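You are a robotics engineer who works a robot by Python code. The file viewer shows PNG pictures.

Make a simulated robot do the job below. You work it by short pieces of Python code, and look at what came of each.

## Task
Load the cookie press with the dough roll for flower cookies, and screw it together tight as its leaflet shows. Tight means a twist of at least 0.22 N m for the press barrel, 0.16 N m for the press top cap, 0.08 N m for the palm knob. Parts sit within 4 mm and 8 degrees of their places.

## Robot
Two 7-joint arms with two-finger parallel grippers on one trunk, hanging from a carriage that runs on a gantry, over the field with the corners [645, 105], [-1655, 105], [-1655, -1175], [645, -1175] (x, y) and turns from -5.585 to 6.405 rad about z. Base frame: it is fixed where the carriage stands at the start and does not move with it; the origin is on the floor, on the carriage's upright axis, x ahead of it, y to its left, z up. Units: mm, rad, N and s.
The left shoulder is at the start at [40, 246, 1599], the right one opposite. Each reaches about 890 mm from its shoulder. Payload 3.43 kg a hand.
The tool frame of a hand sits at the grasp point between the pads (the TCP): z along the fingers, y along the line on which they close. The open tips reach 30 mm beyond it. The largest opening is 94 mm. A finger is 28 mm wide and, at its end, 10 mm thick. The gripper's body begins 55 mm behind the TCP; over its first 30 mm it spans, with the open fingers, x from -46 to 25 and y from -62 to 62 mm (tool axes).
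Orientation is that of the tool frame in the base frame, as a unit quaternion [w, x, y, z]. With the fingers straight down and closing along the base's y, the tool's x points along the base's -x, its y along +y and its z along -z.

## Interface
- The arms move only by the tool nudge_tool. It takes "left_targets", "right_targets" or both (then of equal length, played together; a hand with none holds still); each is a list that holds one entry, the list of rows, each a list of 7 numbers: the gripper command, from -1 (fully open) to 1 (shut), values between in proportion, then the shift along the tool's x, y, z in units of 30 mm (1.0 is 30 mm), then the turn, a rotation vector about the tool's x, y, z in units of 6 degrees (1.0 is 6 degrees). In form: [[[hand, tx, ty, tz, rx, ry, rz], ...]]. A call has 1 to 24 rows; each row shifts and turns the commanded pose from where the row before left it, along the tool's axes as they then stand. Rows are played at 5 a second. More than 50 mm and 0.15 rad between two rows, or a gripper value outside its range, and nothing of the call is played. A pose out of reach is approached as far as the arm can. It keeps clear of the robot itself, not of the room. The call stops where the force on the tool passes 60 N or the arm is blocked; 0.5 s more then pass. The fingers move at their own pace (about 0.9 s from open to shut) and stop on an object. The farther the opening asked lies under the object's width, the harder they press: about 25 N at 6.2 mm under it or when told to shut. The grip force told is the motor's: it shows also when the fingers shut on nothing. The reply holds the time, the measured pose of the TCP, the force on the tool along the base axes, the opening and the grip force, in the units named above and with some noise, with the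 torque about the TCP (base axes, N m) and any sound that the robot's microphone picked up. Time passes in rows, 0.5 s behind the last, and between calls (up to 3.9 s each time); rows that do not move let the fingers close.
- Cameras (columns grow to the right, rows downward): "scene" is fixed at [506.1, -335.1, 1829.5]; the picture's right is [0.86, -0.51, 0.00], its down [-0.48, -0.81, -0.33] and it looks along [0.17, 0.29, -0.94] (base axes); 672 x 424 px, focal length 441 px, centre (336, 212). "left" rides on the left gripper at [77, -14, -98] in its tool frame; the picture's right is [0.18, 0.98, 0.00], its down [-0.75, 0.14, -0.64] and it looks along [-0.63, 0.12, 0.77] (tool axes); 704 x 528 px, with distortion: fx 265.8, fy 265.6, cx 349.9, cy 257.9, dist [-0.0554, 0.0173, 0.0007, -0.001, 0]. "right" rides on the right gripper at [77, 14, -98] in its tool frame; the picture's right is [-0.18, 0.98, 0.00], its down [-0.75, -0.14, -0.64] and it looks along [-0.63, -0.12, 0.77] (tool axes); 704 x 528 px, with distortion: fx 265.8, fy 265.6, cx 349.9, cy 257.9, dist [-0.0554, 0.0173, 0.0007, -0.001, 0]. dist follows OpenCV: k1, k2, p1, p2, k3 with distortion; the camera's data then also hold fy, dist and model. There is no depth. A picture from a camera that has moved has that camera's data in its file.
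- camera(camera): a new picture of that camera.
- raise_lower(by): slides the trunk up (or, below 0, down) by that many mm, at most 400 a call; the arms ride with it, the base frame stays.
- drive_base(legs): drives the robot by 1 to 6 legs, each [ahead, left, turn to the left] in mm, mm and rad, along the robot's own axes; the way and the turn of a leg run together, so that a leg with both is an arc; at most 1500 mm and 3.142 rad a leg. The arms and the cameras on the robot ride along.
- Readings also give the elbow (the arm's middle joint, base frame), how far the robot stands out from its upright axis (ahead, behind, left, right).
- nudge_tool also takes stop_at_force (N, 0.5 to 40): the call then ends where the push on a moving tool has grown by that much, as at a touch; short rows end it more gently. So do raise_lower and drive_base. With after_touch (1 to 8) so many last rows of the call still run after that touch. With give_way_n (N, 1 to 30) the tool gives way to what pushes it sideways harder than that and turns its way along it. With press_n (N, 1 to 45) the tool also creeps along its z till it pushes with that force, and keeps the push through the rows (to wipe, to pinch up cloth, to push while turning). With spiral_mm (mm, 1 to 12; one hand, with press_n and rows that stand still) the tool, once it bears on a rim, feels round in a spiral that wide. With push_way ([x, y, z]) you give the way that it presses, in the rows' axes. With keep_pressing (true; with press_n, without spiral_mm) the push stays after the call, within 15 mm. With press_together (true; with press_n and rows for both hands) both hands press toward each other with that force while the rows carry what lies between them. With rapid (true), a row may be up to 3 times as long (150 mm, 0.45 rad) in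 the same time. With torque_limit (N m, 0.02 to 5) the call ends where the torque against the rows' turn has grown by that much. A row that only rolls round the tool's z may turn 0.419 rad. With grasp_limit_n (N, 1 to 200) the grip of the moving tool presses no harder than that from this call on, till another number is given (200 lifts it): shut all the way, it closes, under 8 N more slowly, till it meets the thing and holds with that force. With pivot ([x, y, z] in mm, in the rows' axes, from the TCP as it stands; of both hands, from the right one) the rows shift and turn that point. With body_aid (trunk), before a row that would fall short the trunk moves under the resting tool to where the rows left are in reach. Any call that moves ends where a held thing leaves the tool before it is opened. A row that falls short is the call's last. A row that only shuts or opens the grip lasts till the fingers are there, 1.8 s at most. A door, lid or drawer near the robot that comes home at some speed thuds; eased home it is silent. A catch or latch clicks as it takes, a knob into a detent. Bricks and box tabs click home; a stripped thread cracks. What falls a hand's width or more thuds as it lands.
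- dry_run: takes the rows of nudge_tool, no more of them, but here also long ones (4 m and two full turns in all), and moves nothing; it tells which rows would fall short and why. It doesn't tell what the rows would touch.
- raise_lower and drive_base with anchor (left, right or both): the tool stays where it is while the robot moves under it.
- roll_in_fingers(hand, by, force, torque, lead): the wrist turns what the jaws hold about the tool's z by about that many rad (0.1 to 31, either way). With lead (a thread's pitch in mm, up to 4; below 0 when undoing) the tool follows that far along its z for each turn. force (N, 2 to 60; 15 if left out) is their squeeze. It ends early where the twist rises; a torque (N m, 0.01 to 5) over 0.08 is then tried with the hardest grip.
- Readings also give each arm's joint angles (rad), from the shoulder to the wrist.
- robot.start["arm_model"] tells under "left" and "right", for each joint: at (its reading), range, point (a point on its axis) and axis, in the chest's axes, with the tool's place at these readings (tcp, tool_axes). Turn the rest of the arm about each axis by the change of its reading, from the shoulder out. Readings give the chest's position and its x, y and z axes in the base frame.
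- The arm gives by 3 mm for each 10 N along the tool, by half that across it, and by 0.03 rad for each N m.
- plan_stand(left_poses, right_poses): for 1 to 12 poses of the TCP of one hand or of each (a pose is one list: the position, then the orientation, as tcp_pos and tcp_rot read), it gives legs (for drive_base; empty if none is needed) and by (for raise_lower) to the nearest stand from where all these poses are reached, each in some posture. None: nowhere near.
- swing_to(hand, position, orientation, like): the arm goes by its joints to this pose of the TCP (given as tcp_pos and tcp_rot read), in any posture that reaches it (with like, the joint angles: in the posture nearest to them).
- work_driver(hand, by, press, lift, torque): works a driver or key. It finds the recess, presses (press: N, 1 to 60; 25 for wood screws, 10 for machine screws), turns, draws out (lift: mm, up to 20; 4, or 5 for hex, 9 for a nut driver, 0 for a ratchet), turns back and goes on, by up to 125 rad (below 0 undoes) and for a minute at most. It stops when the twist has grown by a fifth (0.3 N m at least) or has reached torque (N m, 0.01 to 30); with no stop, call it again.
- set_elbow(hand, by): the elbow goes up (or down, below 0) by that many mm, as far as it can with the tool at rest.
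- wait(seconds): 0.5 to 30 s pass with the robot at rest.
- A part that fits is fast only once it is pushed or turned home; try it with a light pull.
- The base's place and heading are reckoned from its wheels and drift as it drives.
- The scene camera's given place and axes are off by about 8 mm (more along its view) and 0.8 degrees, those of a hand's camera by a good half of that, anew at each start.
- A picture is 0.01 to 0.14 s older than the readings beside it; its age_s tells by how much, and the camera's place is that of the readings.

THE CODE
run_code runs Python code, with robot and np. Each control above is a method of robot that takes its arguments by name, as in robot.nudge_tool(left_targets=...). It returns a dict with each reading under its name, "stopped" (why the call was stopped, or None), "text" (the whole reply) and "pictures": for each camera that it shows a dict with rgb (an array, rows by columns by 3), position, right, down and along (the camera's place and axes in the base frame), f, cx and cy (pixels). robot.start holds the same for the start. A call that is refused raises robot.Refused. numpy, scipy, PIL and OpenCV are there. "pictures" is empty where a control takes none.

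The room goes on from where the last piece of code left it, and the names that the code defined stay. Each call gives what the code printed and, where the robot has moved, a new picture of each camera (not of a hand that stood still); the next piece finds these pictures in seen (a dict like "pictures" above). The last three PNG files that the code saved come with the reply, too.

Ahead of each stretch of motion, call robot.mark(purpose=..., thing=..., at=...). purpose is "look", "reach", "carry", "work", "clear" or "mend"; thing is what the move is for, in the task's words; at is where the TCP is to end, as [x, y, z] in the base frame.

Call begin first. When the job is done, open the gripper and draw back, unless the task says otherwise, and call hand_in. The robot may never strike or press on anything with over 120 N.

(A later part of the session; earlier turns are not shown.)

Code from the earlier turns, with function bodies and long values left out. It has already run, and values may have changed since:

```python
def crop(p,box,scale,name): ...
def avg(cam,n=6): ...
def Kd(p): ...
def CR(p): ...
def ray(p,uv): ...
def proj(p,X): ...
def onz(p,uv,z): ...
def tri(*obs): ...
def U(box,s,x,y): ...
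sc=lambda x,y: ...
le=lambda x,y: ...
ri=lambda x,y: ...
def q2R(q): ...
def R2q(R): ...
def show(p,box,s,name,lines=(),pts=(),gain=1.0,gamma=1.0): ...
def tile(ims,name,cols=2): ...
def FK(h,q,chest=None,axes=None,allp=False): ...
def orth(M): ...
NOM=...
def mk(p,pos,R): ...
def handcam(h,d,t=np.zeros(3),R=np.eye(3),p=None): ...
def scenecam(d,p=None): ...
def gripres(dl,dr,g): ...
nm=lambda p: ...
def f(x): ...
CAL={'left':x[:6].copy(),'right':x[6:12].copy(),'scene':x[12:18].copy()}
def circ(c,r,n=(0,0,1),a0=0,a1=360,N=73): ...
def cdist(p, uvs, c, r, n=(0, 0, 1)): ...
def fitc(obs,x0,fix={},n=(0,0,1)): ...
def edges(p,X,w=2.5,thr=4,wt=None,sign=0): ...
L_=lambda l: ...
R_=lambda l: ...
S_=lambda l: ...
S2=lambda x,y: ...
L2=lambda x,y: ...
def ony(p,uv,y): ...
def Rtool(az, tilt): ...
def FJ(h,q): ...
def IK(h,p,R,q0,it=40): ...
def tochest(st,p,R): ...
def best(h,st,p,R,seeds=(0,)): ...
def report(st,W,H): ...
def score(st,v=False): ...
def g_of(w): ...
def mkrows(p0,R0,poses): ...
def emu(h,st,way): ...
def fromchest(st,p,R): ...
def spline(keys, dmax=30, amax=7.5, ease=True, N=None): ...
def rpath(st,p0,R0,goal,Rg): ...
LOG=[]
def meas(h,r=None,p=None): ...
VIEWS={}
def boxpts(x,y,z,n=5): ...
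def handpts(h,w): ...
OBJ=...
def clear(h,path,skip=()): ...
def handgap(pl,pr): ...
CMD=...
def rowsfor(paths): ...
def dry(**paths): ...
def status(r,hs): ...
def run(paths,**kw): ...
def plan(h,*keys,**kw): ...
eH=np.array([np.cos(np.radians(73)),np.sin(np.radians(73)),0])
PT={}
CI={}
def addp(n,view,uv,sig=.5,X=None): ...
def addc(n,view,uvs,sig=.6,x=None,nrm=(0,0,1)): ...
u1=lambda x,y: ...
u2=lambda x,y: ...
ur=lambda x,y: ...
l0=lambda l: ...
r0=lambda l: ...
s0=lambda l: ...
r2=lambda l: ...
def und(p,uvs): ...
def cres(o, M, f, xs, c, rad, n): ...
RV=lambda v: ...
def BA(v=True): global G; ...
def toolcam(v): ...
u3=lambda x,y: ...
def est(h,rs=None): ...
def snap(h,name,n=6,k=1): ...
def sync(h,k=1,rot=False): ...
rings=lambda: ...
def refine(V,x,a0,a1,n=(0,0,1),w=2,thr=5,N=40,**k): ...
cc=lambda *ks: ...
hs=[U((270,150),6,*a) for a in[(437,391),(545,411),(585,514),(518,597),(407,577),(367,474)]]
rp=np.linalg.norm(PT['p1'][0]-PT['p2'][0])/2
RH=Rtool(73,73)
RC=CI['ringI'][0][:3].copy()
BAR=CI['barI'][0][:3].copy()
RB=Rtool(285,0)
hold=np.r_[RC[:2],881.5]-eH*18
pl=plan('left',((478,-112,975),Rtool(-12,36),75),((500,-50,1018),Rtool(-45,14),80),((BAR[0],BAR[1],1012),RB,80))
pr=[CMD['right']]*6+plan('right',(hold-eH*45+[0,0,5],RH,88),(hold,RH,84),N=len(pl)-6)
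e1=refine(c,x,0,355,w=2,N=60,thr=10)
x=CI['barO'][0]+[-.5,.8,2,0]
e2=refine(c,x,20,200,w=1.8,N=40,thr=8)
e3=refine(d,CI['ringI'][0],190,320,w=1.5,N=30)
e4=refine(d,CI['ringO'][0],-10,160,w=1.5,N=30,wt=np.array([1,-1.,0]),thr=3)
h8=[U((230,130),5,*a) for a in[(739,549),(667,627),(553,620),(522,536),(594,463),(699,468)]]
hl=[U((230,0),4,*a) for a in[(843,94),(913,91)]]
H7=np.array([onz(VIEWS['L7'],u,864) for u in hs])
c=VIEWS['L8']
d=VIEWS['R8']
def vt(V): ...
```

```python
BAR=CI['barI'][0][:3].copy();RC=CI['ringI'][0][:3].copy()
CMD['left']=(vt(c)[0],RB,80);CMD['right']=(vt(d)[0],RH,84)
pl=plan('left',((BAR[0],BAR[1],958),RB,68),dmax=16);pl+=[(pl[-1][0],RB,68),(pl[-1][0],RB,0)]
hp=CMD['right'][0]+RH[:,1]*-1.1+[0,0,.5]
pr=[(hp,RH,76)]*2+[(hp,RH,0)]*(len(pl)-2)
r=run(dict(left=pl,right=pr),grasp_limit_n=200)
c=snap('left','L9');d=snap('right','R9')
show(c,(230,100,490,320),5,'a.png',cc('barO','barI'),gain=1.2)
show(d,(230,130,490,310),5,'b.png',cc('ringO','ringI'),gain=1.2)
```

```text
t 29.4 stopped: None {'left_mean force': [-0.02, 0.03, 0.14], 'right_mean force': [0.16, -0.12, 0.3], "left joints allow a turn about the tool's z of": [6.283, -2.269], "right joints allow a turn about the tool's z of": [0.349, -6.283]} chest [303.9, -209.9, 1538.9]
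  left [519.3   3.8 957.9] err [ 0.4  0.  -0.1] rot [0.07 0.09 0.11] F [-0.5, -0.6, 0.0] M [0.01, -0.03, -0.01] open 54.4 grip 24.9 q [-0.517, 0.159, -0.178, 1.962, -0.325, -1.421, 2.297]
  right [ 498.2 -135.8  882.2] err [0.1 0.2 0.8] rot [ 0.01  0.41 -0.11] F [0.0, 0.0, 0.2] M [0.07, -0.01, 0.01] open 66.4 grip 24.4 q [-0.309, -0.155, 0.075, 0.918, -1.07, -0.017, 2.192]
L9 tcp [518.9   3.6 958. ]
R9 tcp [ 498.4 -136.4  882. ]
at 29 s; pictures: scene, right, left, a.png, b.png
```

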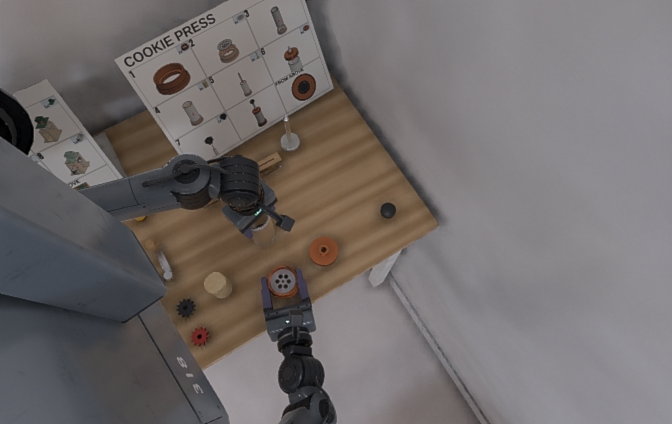

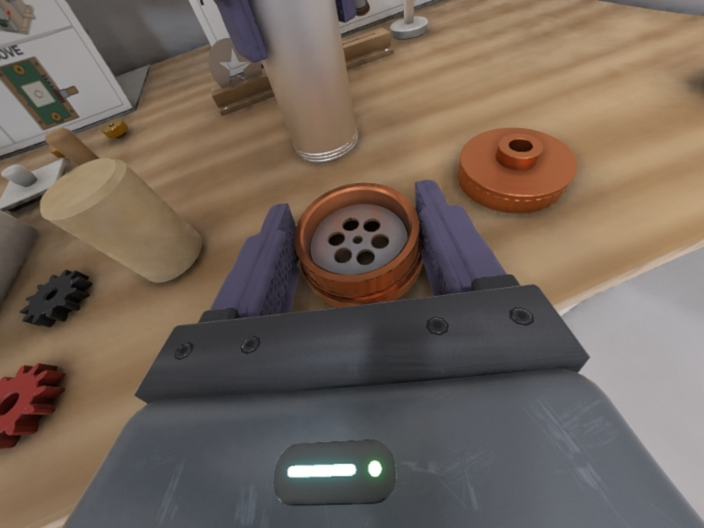

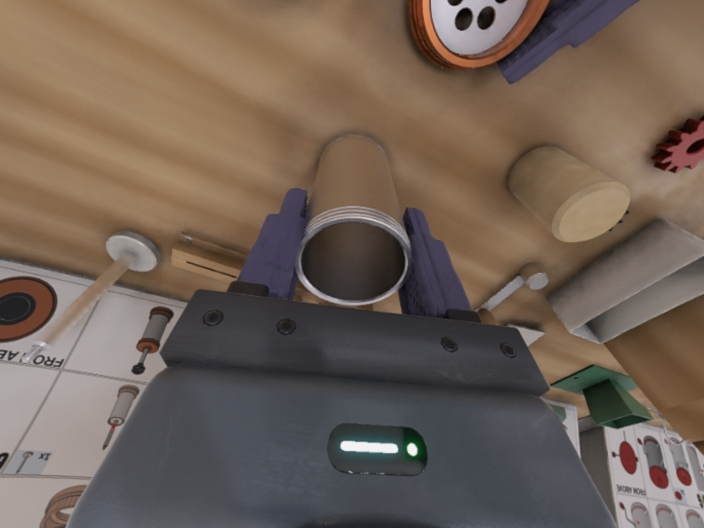

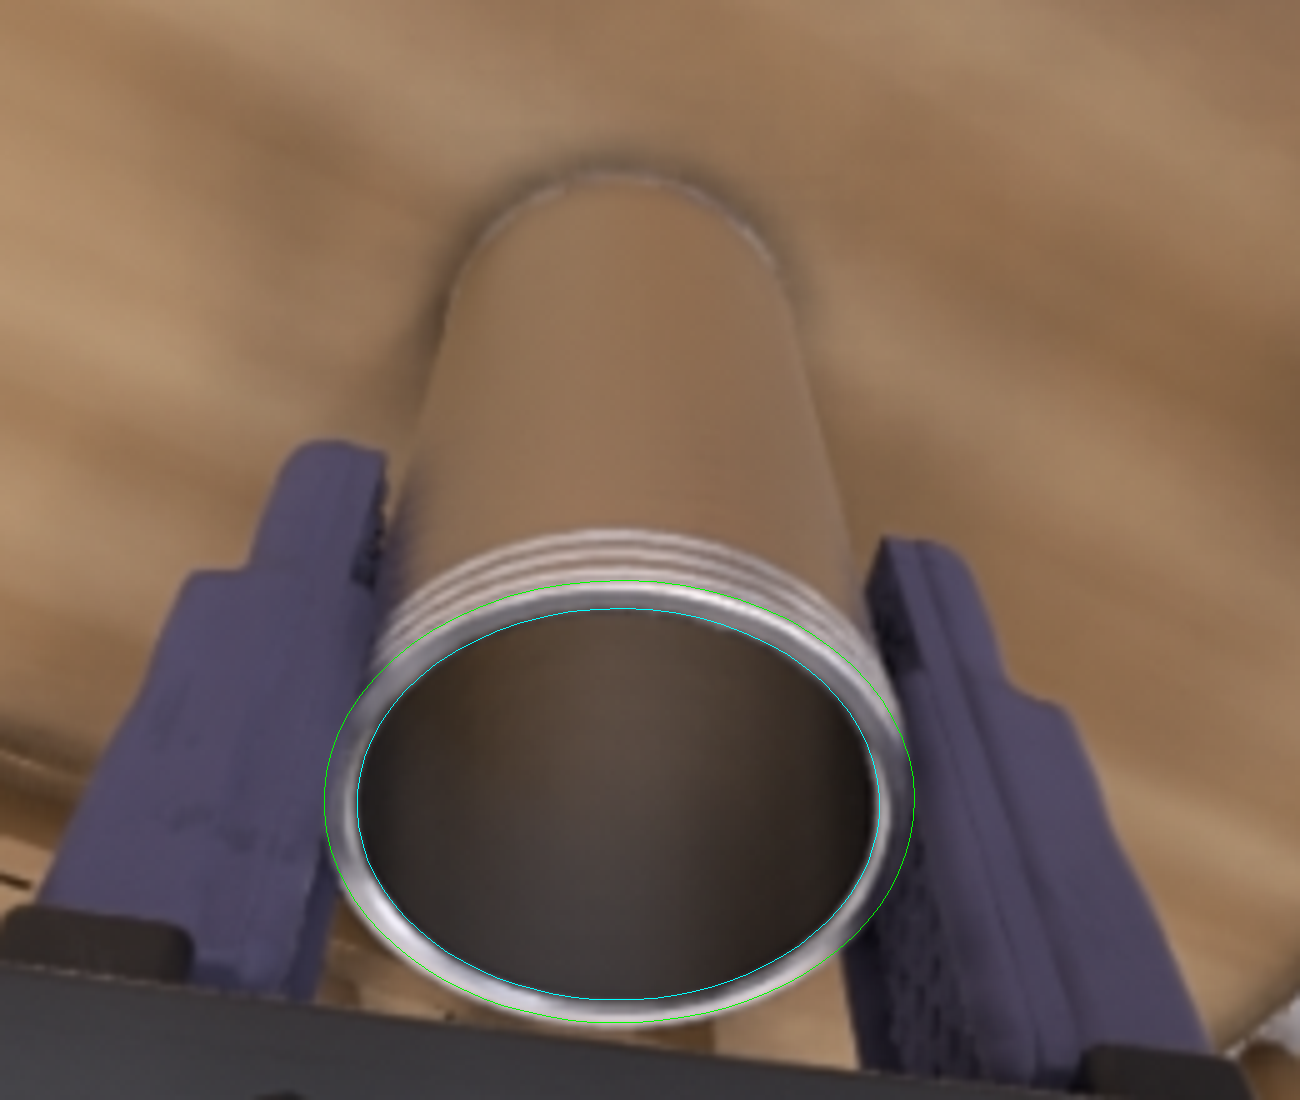

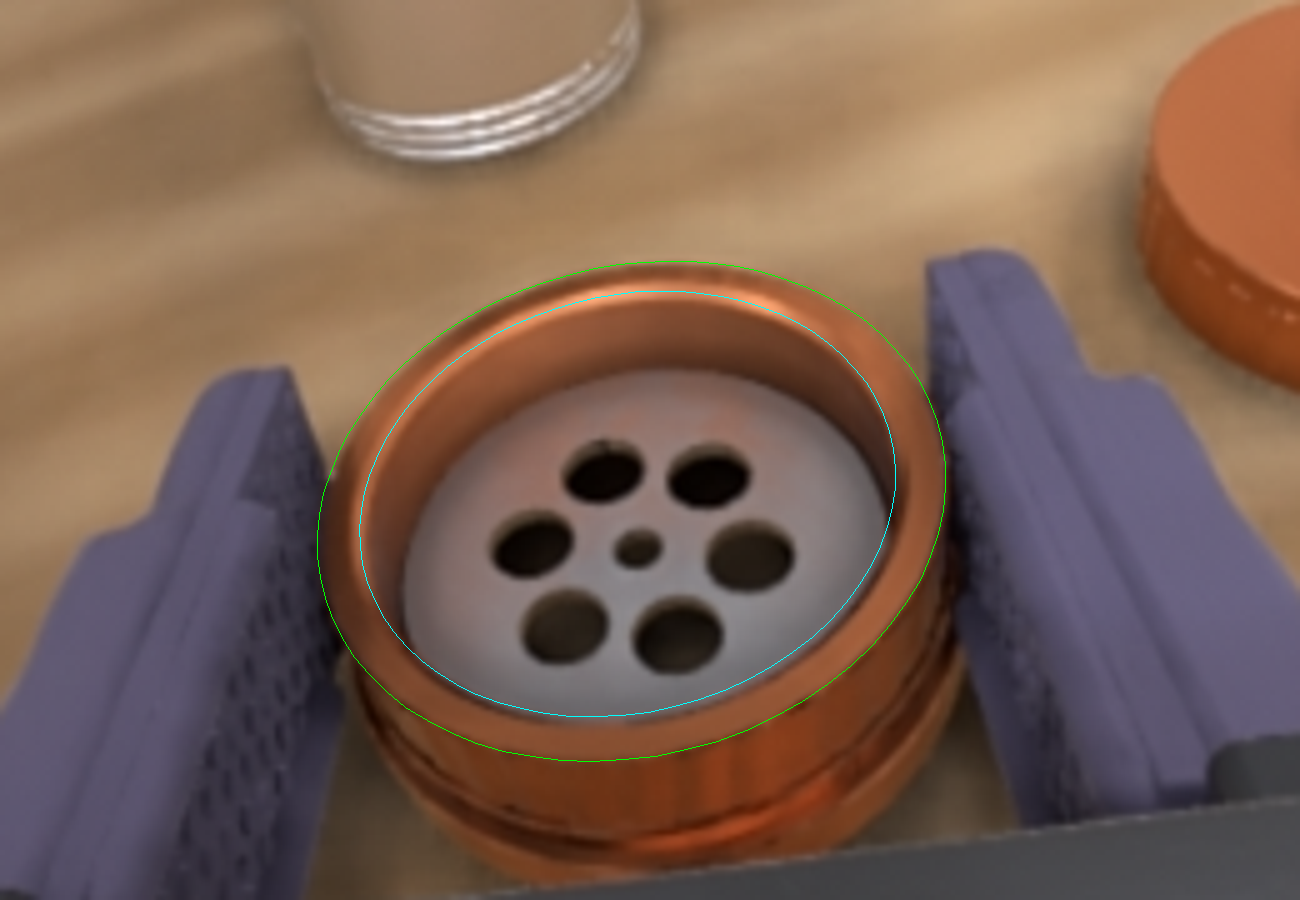

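```python
e1=refine(c,CI['barI'][0],0,355,w=1.5,N=60,thr=8);addc('barI','L9',e1,.4)
e3=refine(d,CI['ringI'][0],190,320,w=1.5,N=30);addc('ringI','R9',e3,.5)
for u in [U((230,130),5,*a) for a in[(750,556),(678,635),(565,627),(532,543),(604,471),(709,476)]]: addp('h%d'%np.argmin(np.linalg.norm(H7-onz(d,u,864),axis=1)),'R9',u,.8)
BA(False);RC=CI['ringI'][0][:3].copy();t,R=vt(VIEWS['L9']);BT=R.T@(CI['barI'][0][:3]-t);print(BT,RC,CI['barI'][0])
RFIX=VIEWS['R9']
def rsnap(n=6):
    pp,_=avg('right',n);return mk(pp,RFIX['position'],CR(RFIX))
robot.mark(purpose="carry",thing="press barrel",at=[float(RC[0]),float(RC[1]),978])
RB2=Rtool(290,0);p=CMD['left'][0]
pl=plan('left',(p+[0,-8,32],RB,0),((511,-62,1008),Rtool(288,0),0),((RC[0],RC[1]+3,1004),RB2,0),((RC[0],RC[1],989),RB2,0),dmax=20)
r=run(dict(left=pl))
c=snap('left','L10');d=rsnap()
bb=c['tcp']+c['R']@(BT+[0,0,118.5]);print(bb)
show(c,(260,80,460,230),6,'a.png',cc('ringO','ringI')+[circ(bb,27.3)],gain=1.2)
show(d,(230,100,490,310),5,'b.png',cc('ringO','ringI')+[circ(bb,27.3)],gain=1.2)
```

```text
cost 110.1 608 cal [ 4.407 -1.269 -4.836  0.009 -0.008  0.006 -2.711 -2.463 -0.525  0.002  0.005 -0.007] sd [0.39  0.273 0.49  0.001 0.002 0.002 0.374 0.225 0.501 0.001 0.002 0.002] drift [ 1.492  0.857 -0.   ]
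[ -0.154  -0.104 -10.492] [ 503.476 -118.637  875.635] [518.911   3.78  968.292  24.329]
t 31.8 stopped: None {"left joints allow a turn about the tool's z of": [6.283, -1.396]} chest [303.9, -209.9, 1538.6]
  left [ 504.  -118.4  990.6] err [0.5 0.2 1.6] rot [-0.03  0.16 -0.05] F [0.7, -0.1, -1.8] M [0.01, 0.0, -0.01] open 54.5 grip 24.5 q [-0.333, 0.302, -0.705, 1.997, -0.138, -1.552, 2.721]
  right [ 498.2 -135.8  882.2] err [0.1 0.2 0.8] rot [ 0.01  0.41 -0.11] F [1.0, -0.1, 0.7] M [0.06, 0.02, 0.03] open 66.4 grip 25.5 q [-0.311, -0.157, 0.075, 0.92, -1.072, -0.017, 2.192]
L10 tcp [ 504.  -118.7  990.9]
[ 503.817 -118.524  882.938]
at 32 s; pictures: scene, left, a.png, b.png
```

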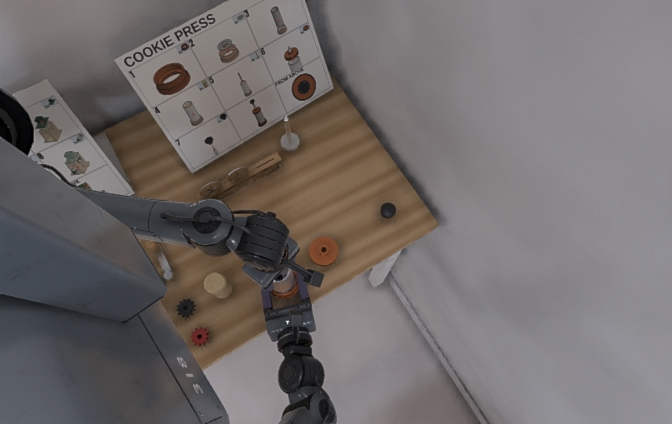

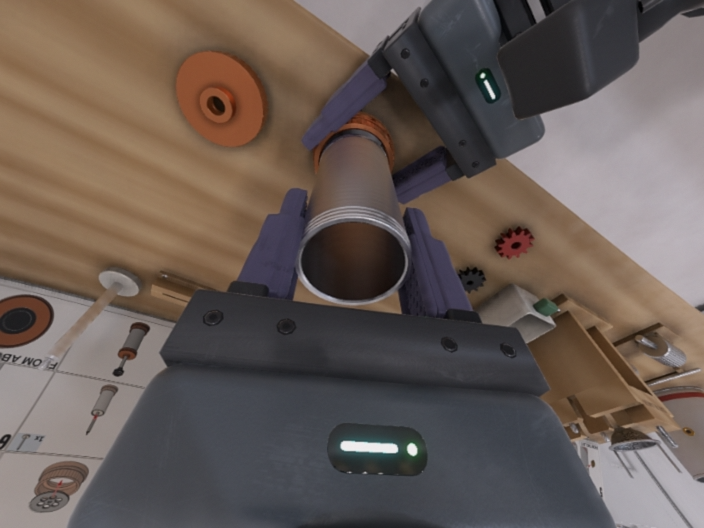

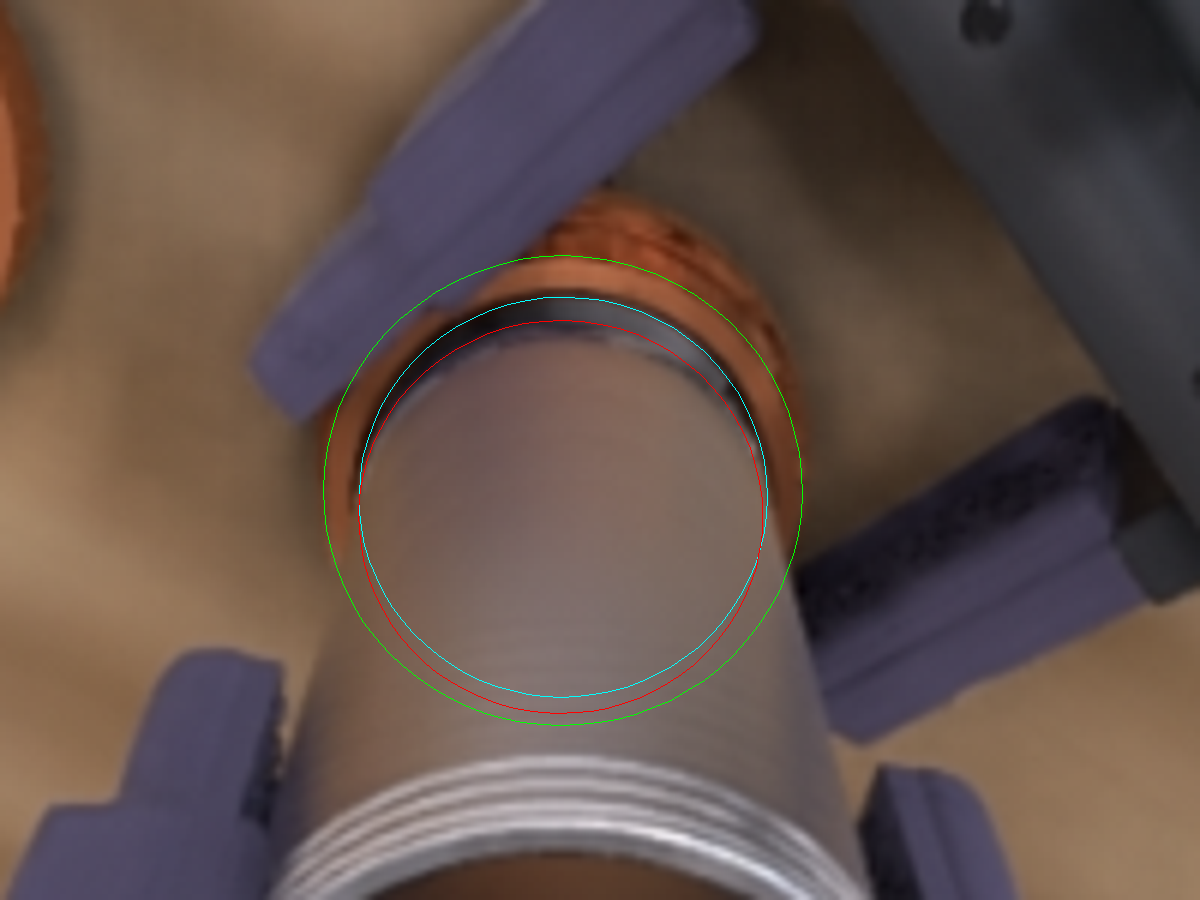

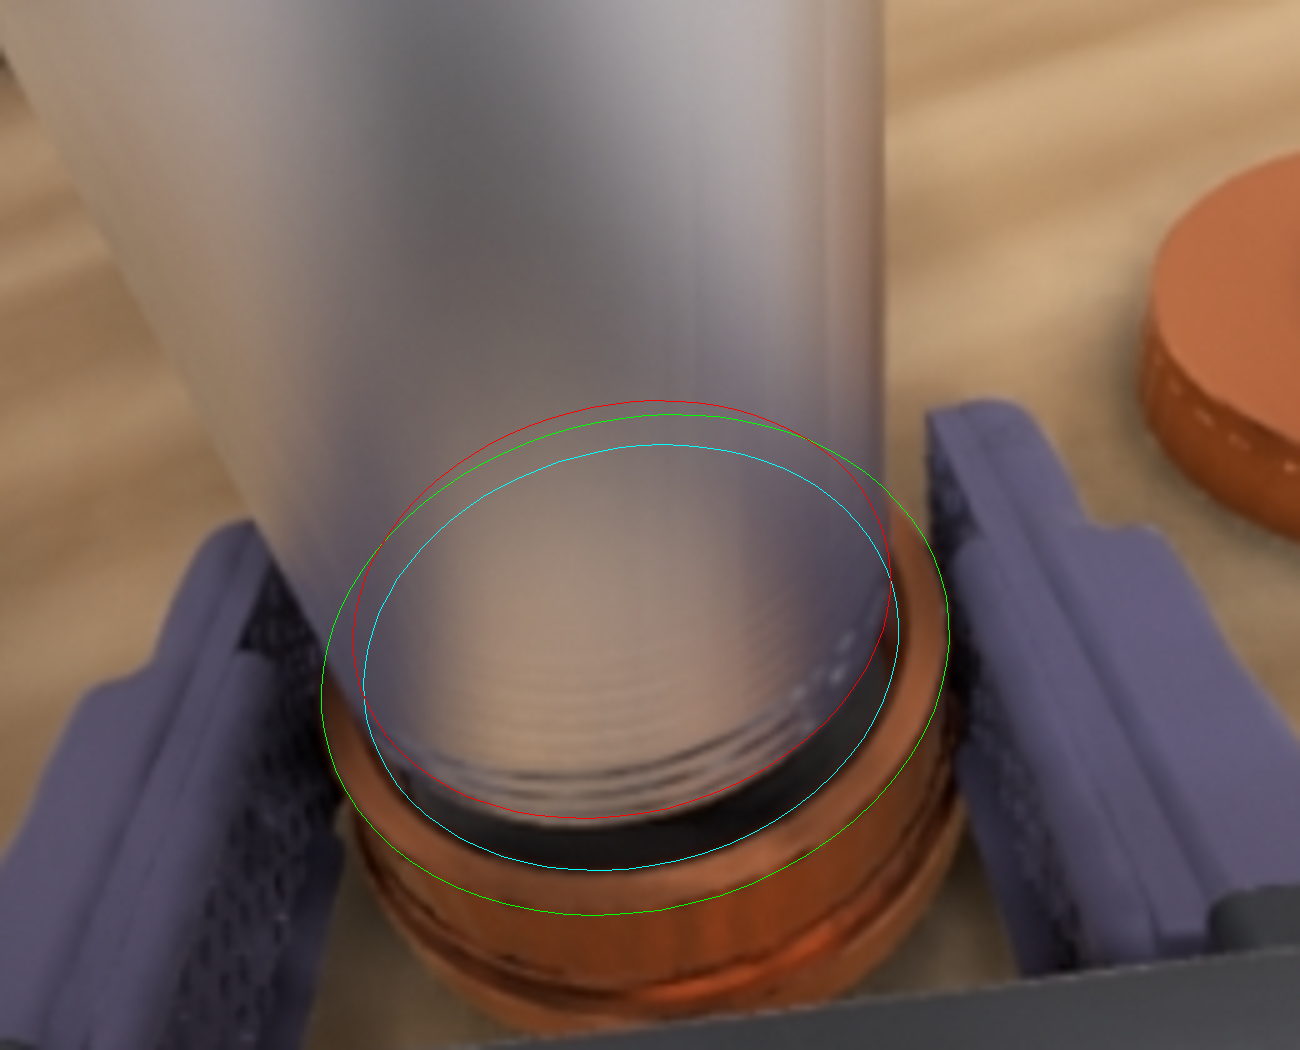

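```python
print(RFIX['position'],[np.hypot(*(onz(c,(499,45),z)[:2]-RC[:2])).round() for z in(985,1000,1015)],[np.hypot(*(onz(c,(518,120),z)[:2]-RC[:2])).round() for z in(985,1000,1015)])
p=sync('left')
r=run(dict(left=plan('left',(p+[.2,0,-19],RB2,0),dmax=2.5,ease=False)),stop_at_force=5);print(sync('left'))
d=rsnap();show(d,(230,100,490,310),5,'b.png',cc('ringO','ringI'),gain=1.2)
```

```text
[ 488.551 -208.785  982.341] [95.0, 92.0, 89.0] [86.0, 83.0, 80.0]
t 33.6 stopped: stopped in row 7 (left hand): the force on the tool changed by as much as was asked; the commanded pose now lies on the row's line, as far along as the tool got {"left joints allow a turn about the tool's z of": [6.283, -1.571], 'stopped in row 7 (left hand)': "the force on the tool changed by as much as was asked; the commanded pose now lies on the row's line, as far along as the tool got"} chest [303.9, -209.9, 1538.5]
  left [ 502.6 -119.2  978.7] err [-1.6 -0.5  6.8] rot [ 0.    0.   -0.05] F [0.4, -0.6, -2.4] M [-0.05, -0.05, 0.0] open 54.5 grip 24.5 q [-0.323, 0.305, -0.719, 1.962, -0.129, -1.52, 2.726]
  right [ 498.1 -135.8  882.3] err [-0.   0.2  0.9] rot [ 0.01  0.41 -0.11] F [0.1, -0.2, 0.7] M [-0.01, 0.01, 0.0] open 66.4 grip 25.0 q [-0.311, -0.157, 0.075, 0.92, -1.072, -0.017, 2.192]
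[ 503.028 -119.966  979.327]
at 34 s; pictures: scene, left, b.png
```

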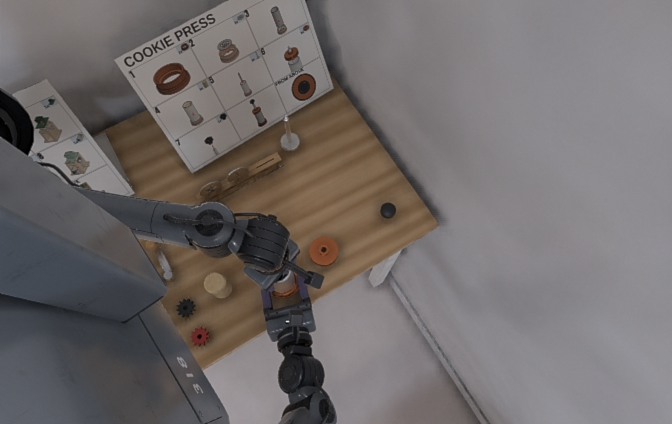

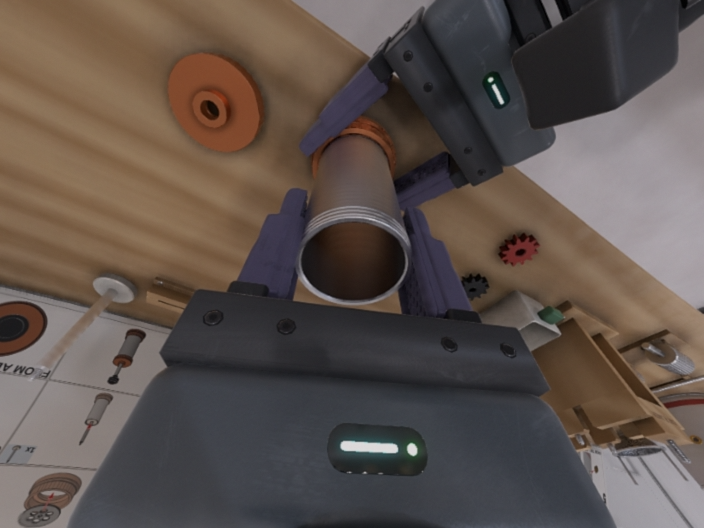

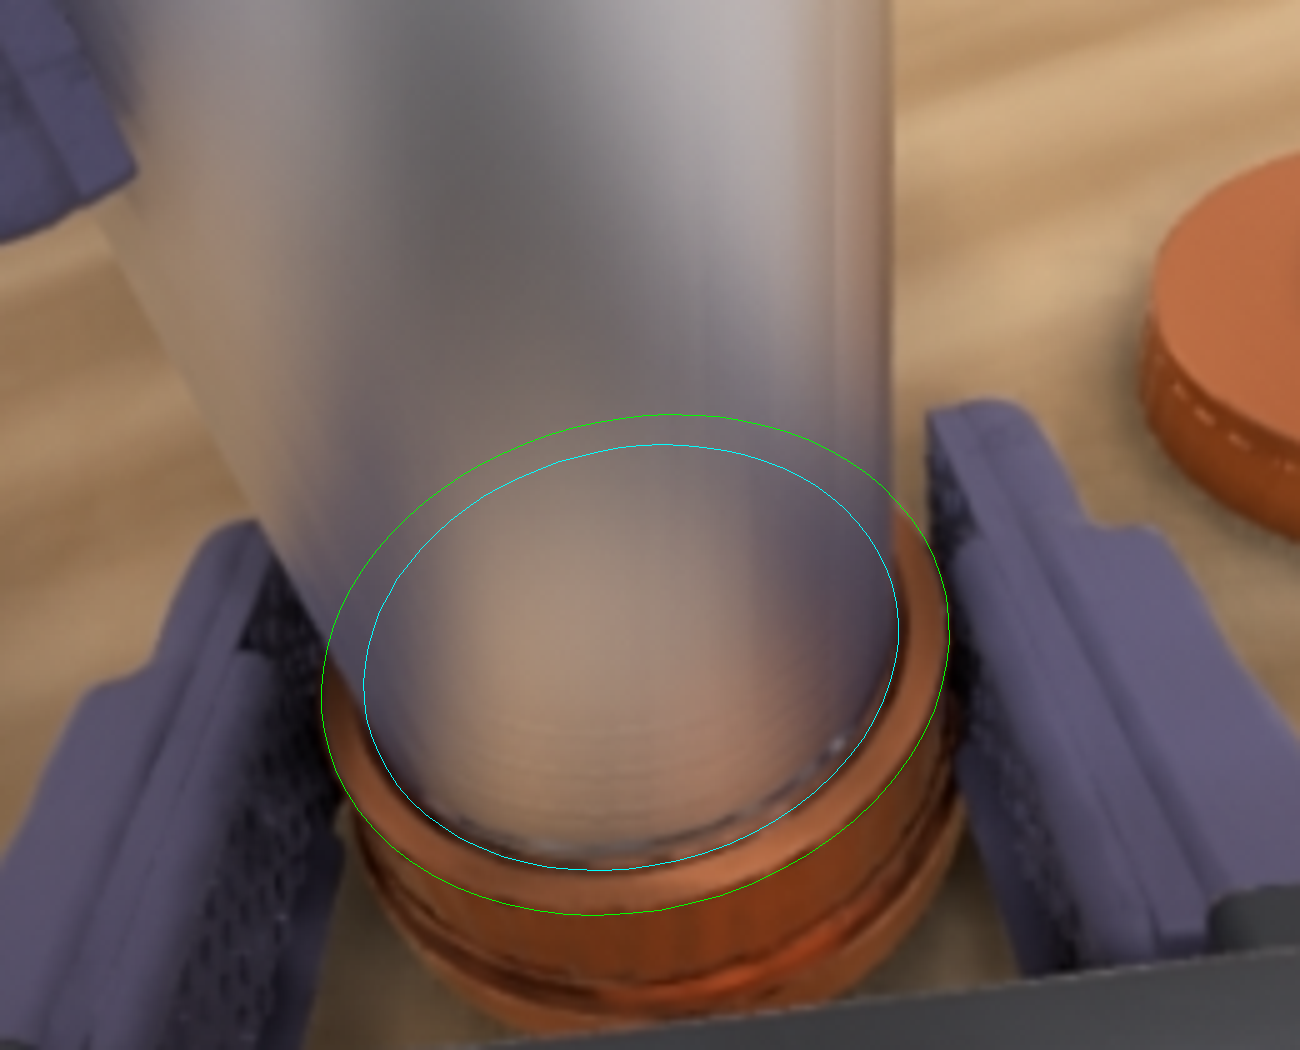

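```python
robot.mark(purpose="work",thing="press barrel",at=[float(RC[0]),float(RC[1]),973])
def twist(steps,dz=0,**kw):
    p,R,w=CMD['left'];a=np.cumsum(steps)
    R0=est('left')[1];q0=LOG[-1]['left_joint angles'][6]
    r=run(dict(left=[(p+R[:,2]*dz*x/(2*np.pi),R@RV([0,0,x]),w) for x in a]),**kw)
    t=sync('left',rot=True);R1=CMD['left'][1]
    print('tcp',t.round(1),'az',round(np.degrees(np.arctan2(R1[1,0],R1[0,0])),1),'z axis',R1[:,2].round(4),'dq7',round(r['left_joint angles'][6]-q0,2));return r
r=twist([0,0,.1,.2]+[.28]*14+[.2,.1],press_n=5,torque_limit=.2)
d=rsnap();show(d,(230,100,490,310),4,'b.png',cc('ringO','ringI'),gain=1.2)
```

```text
t 38.0 stopped: None {"left joints allow a turn about the tool's z of": [2.269, -6.109]} chest [303.9, -209.8, 1538.7]
  left [ 503.4 -118.9  976.7] err [ 0.4  1.1 -2.6] rot [ 0.    0.   -0.17] F [-2.1, 0.0, 6.3] M [0.03, -0.13, -0.05] open 54.5 grip 25.1 q [-0.195, 0.171, -0.525, 1.822, -1.482, -1.525, -0.665]
  right [ 498.1 -135.9  882.2] err [-0.   0.1  0.8] rot [-0.11  0.32 -0.09] F [0.5, 0.6, 0.5] M [0.01, 0.08, 0.02] open 66.4 grip 24.5 q [-0.312, -0.157, 0.075, 0.922, -1.07, -0.017, 2.192]
tcp [ 503.9 -119.1  977.1] az 30.9 z axis [ 0.001  0.001 -1.   ] dq7 -3.39
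at 38 s; pictures: scene, left, b.png
```

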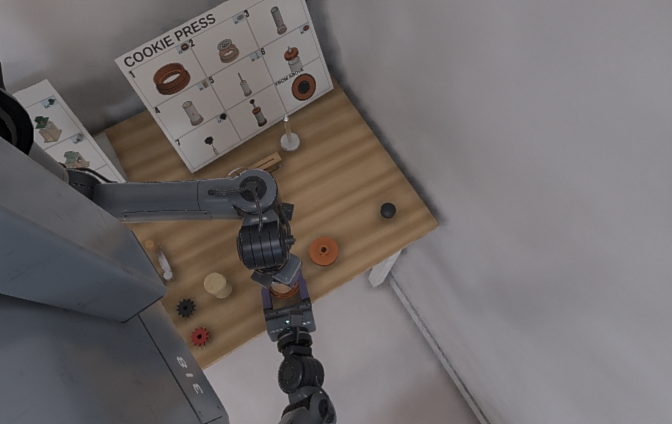

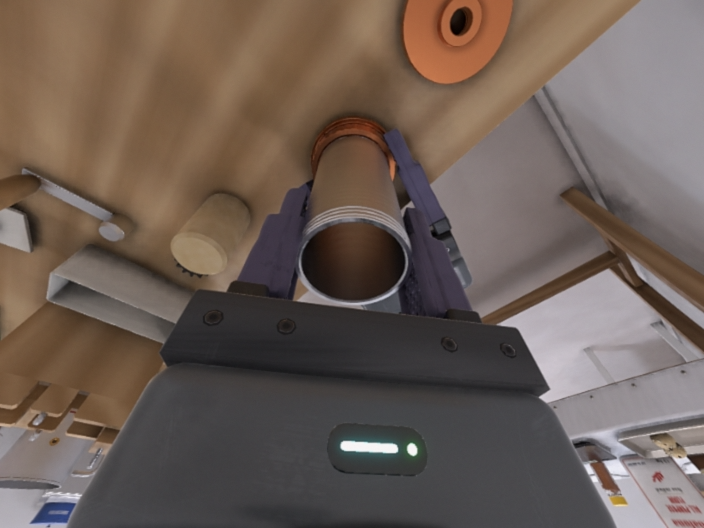

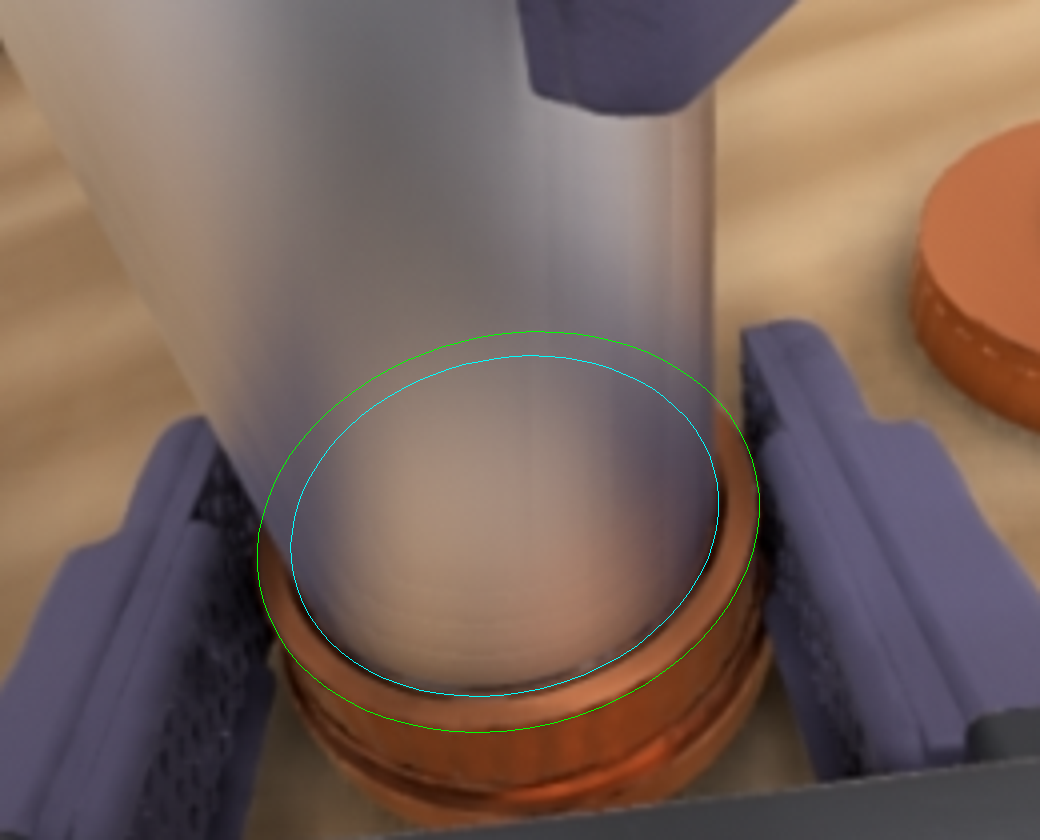

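```python
def roll(**kw):
    r=robot.roll_in_fingers(hand='left',**kw);LOG.append(r);t=sync('left',rot=True);R1=CMD['left'][1];CMD['left']=(t,R1,r['left_opening']);status(r,['left','right'])
    print('tcp',t.round(1),'az',round(np.degrees(np.arctan2(R1[1,0],R1[0,0])),1),'z axis',R1[:,2].round(4));return r
r=roll(by=14,force=20,torque=.33,lead=3);print(r['text'])
d=rsnap();show(d,(230,100,490,310),4,'b.png',cc('ringO','ringI'),gain=1.2)
```

```text
t 65.9 stopped: the twist at the wrist rose to the torque asked for {'left_mean force': [-0.32, 0.03, -0.19], 'right_mean force': [0.34, 0.45, 0.29], 'fingers rolled': 8.273, 'strokes': 6} chest [303.9, -209.9, 1538.6]
  left [ 502.9 -119.   973.7] err [-0.1  0.5 -0.6] rot [-0.04 -0.   -0.  ] F [-0.1, 0.1, 0.2] M [0.03, -0.03, -0.02] open 69.5 grip 0.1 q [-0.33, 0.298, -0.702, 1.948, -0.154, -1.504, -0.712]
  right [ 498.2 -135.7  882. ] err [0.1 0.3 0.6] rot [ 0.07  0.34 -0.15] F [-0.3, -0.1, -0.7] M [0.03, -0.03, -0.02] open 66.1 grip 24.1 q [-0.309, -0.155, 0.075, 0.916, -1.072, -0.016, 2.19]
tcp [ 503.  -119.5  974.3] az 92.6 z axis [-0.003 -0.008 -1.   ]
time: 65.9
left_tcp_pos: [502.9, -119.0, 973.7]
left_tcp_rot: [0.002, 0.691, 0.723, -0.004]
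left_ft_force: [-0.1, 0.1, 0.2]
left_mean force: [-0.32, 0.03, -0.19]
left_moment: [0.03, -0.03, -0.02]
left_opening: 69.5
left_grasp_force: 0.1
left_joint angles: [-0.33, 0.298, -0.702, 1.948, -0.154, -1.504, -0.712]
left_elbow: [226.5, 109.6, 1219.2]
right_tcp_pos: [498.2, -135.7, 882.0]
right_tcp_rot: [-0.355, 0.648, 0.476, 0.477]
right_ft_force: [-0.3, -0.1, -0.7]
right_mean force: [0.34, 0.45, 0.29]
right_moment: [0.03, -0.03, -0.02]
right_opening: 66.1
right_grasp_force: 24.1
right_joint angles: [-0.309, -0.155, 0.075, 0.916, -1.072, -0.016, 2.19]
right_elbow: [287.4, -410.5, 1212.0]
trunk travel left (down, up): [-691.0, 90.0]
robot x, y, heading: [301.0, -208.0, 0.097]
stands out: [266.0, 119.0, 401.0, 312.0]
chest position: [303.9, -209.9, 1538.6]
chest axes: [[0.9957, 0.0929, 0.0], [-0.0929, 0.9957, 0.0], [0.0, 0.0, 1.0]]
fingers rolled: 8.273
strokes: 6
stopped: the twist at the wrist rose to the torque asked for
at 66 s; pictures: scene, left, b.png
```

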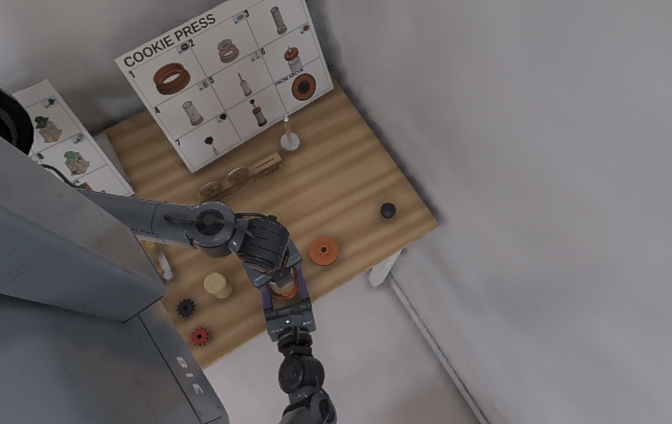

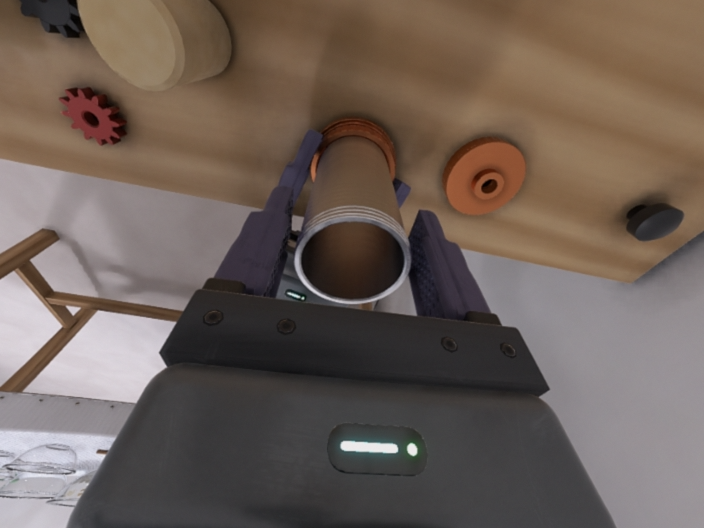

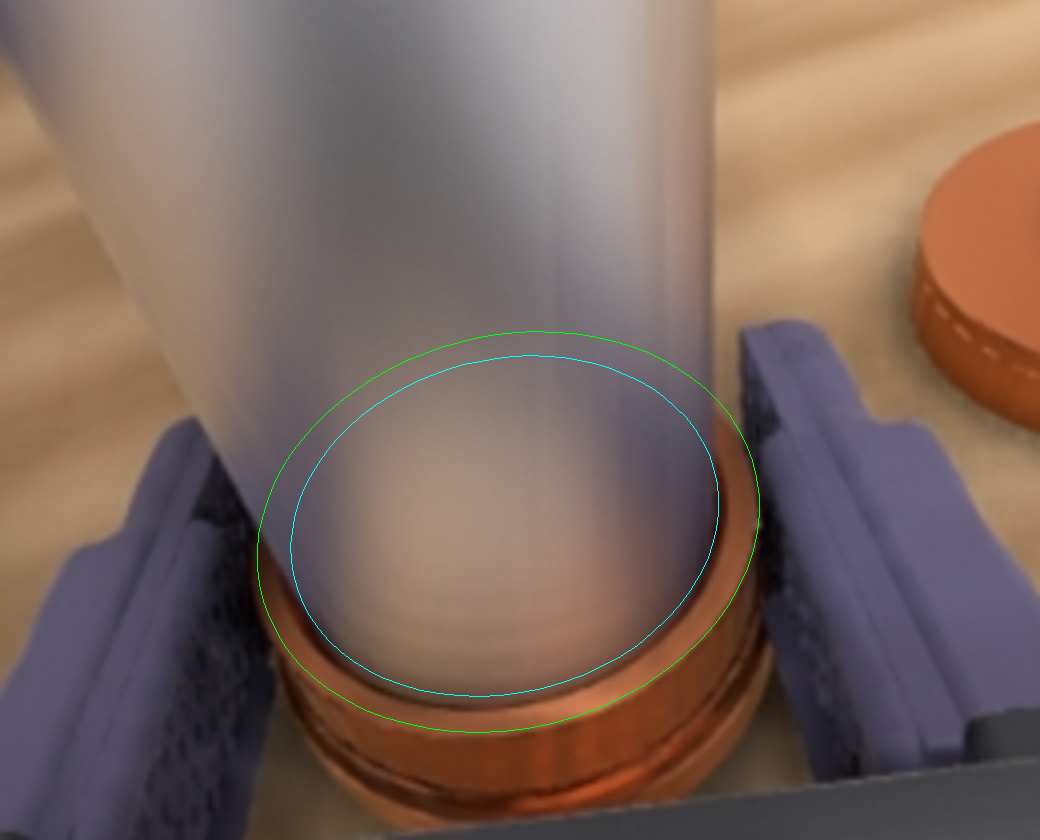

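```python
VIEWS.pop('L10');c=snap('left','L11')
x=np.r_[c['tcp']+c['R']@(BT+[0,-.5,.3]),24.3];e1=refine(c,x,0,355,w=2,N=60,thr=8)
MOUTH,e=fitc([(c,e1)],x,{3:24.33});print('mouth',MOUTH,e)
e2=refine(c,CI['capT'][0],-130,40,w=3,wt=np.array([1,-1.,0]),thr=3);print('cap',fitc([(c,e2)],CI['capT'][0],{3:32.8,2:864.6}))
KN=np.array([791,-103.])
kn=lambda:[circ((*KN,850),8.5),circ((*KN,863),18),circ((*KN,876),18)]
show(c,(60,0,420,320),3.5,'a.png',[circ(MOUTH[:3],24.3),circ((382,-60.5,917),22),circ((382,-60.5,850),22)]+cc('ringO'),[e1])
tile([show(c,(610,180,700,260),7,None,kn(),gamma=.7),show(VIEWS['R2'],(575,10,665,90),7,None,kn(),gamma=.7),show(VIEWS['L1'],(215,140,305,220),7,None,kn(),gamma=.7),show(VIEWS['S'],(365,190,410,230),14,None,kn(),gamma=.7)],'b.png')
```

```text
L11 tcp [ 503.  -119.5  974.3]
mouth [ 502.6 -119.8  984.2   24.3] 0.88
cap (array([ 613.9, -105.7,  864.6,   32.8]), 0.07)
at 66 s; pictures: a.png, b.png
```

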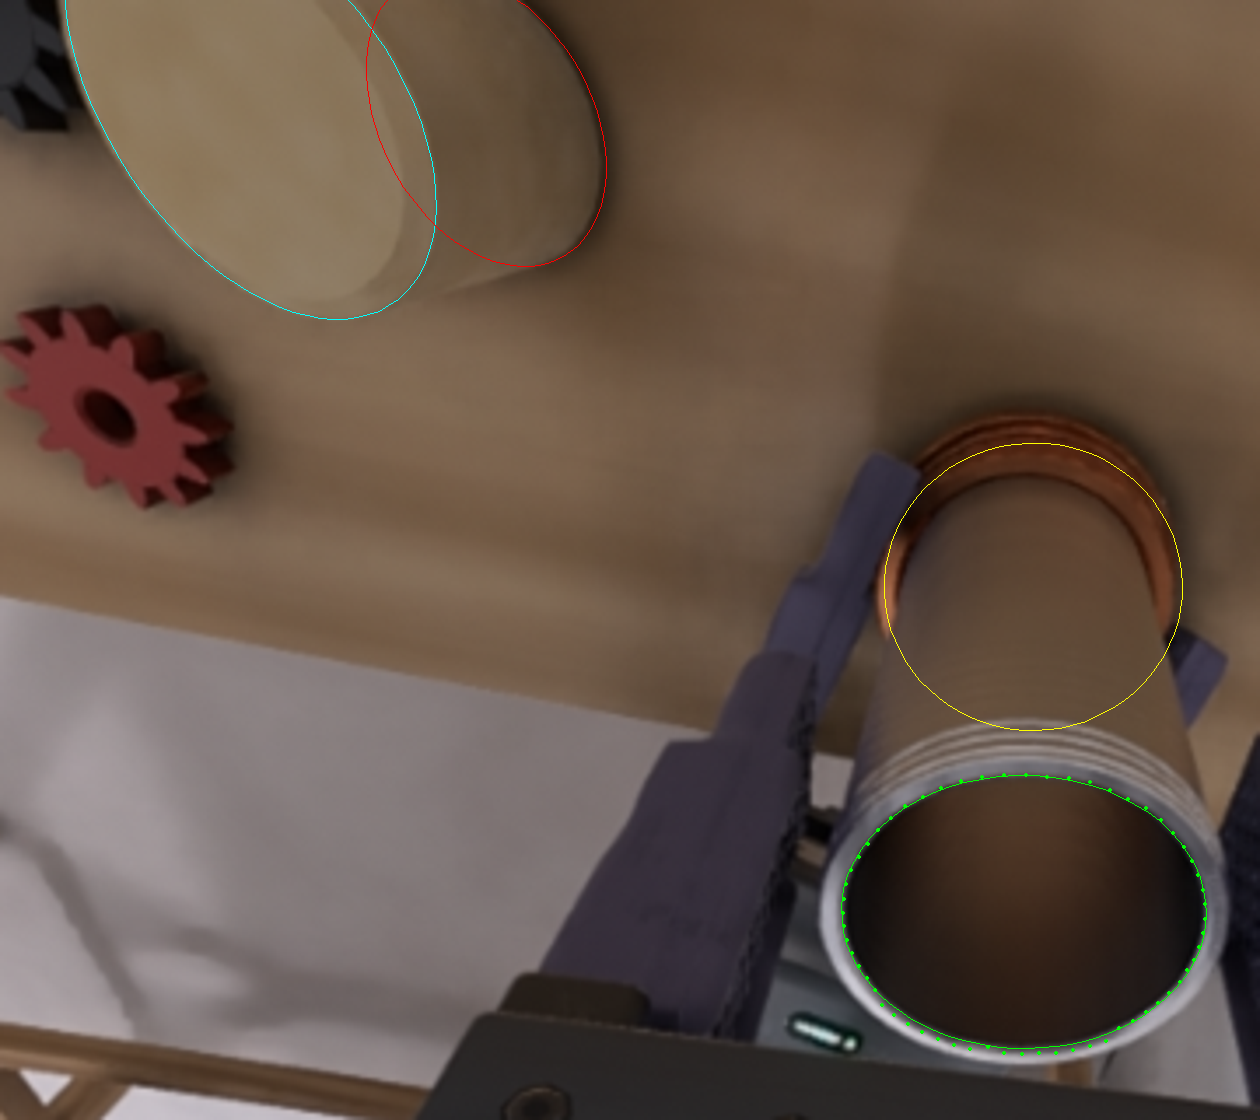

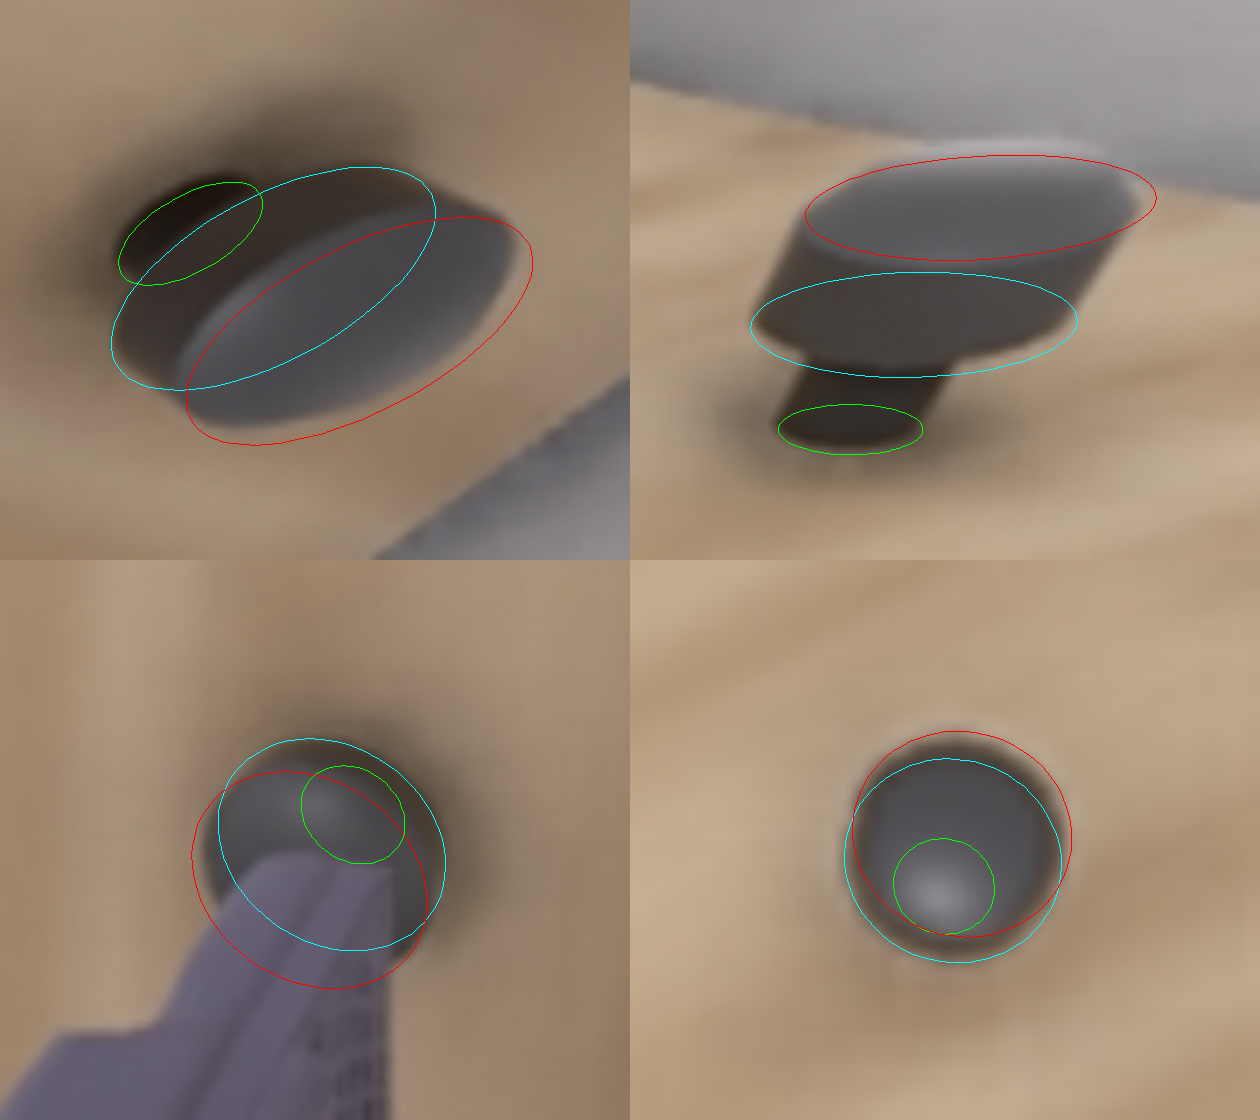

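```python
OBJ['barrel']=(MOUTH[0],MOUTH[1],27.5,850,984.5);OBJ['dough']=(382,-60.5,22,850,920)
DO=np.array([382.2,-60.5]);RD=Rtool(150,0);p,R,_=CMD['left']
pl=plan('left',(p+[0,0,36],Rtool(96,0),70),(p+[-25,10,56],Rtool(108,0),70),((410,-72,1022),Rtool(138,0),70),((*DO,985),RD,68),((*DO,958),RD,66),dmax=26)
print(len(pl),clear('left',pl),handgap(pl,[CMD['right']]))
t=robot.dry_run(**rowsfor(dict(left=pl)))['text'];print(t);assert t.startswith('every')
robot.mark(purpose="reach",thing="dough roll",at=[382,-60.5,936])
r=run(dict(left=pl))
c=snap('left','L12')
show(c,(260,110,460,280),6,'a.png',[circ((*DO,917),22),circ((*DO,920),19),circ((*DO,852),22)],gain=1.2)
```

```text
12 {'barrel': 7.0, 'dough': 13.8} 48.5
every row is in reach
t 68.7 stopped: None {"left joints allow a turn about the tool's z of": [5.585, -2.618]} chest [303.9, -209.9, 1538.6]
  left [380.2 -62.3 957.1] err [-2.  -1.8 -0.9] rot [-0.11  0.03  0.34] F [0.2, -0.1, 0.0] M [0.02, -0.02, -0.01] open 66.5 grip 0.1 q [-0.51, 0.641, -0.906, 2.082, 0.218, -1.281, 0.232]
  right [ 498.2 -135.7  882. ] err [0.1 0.3 0.6] rot [ 0.01  0.3  -0.07] F [0.1, -0.2, 0.0] M [0.05, -0.03, -0.01] open 66.1 grip 24.5 q [-0.311, -0.157, 0.075, 0.918, -1.07, -0.017, 2.19]
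L12 tcp [380.3 -62.1 957.7]
at 69 s; pictures: scene, left, a.png
```

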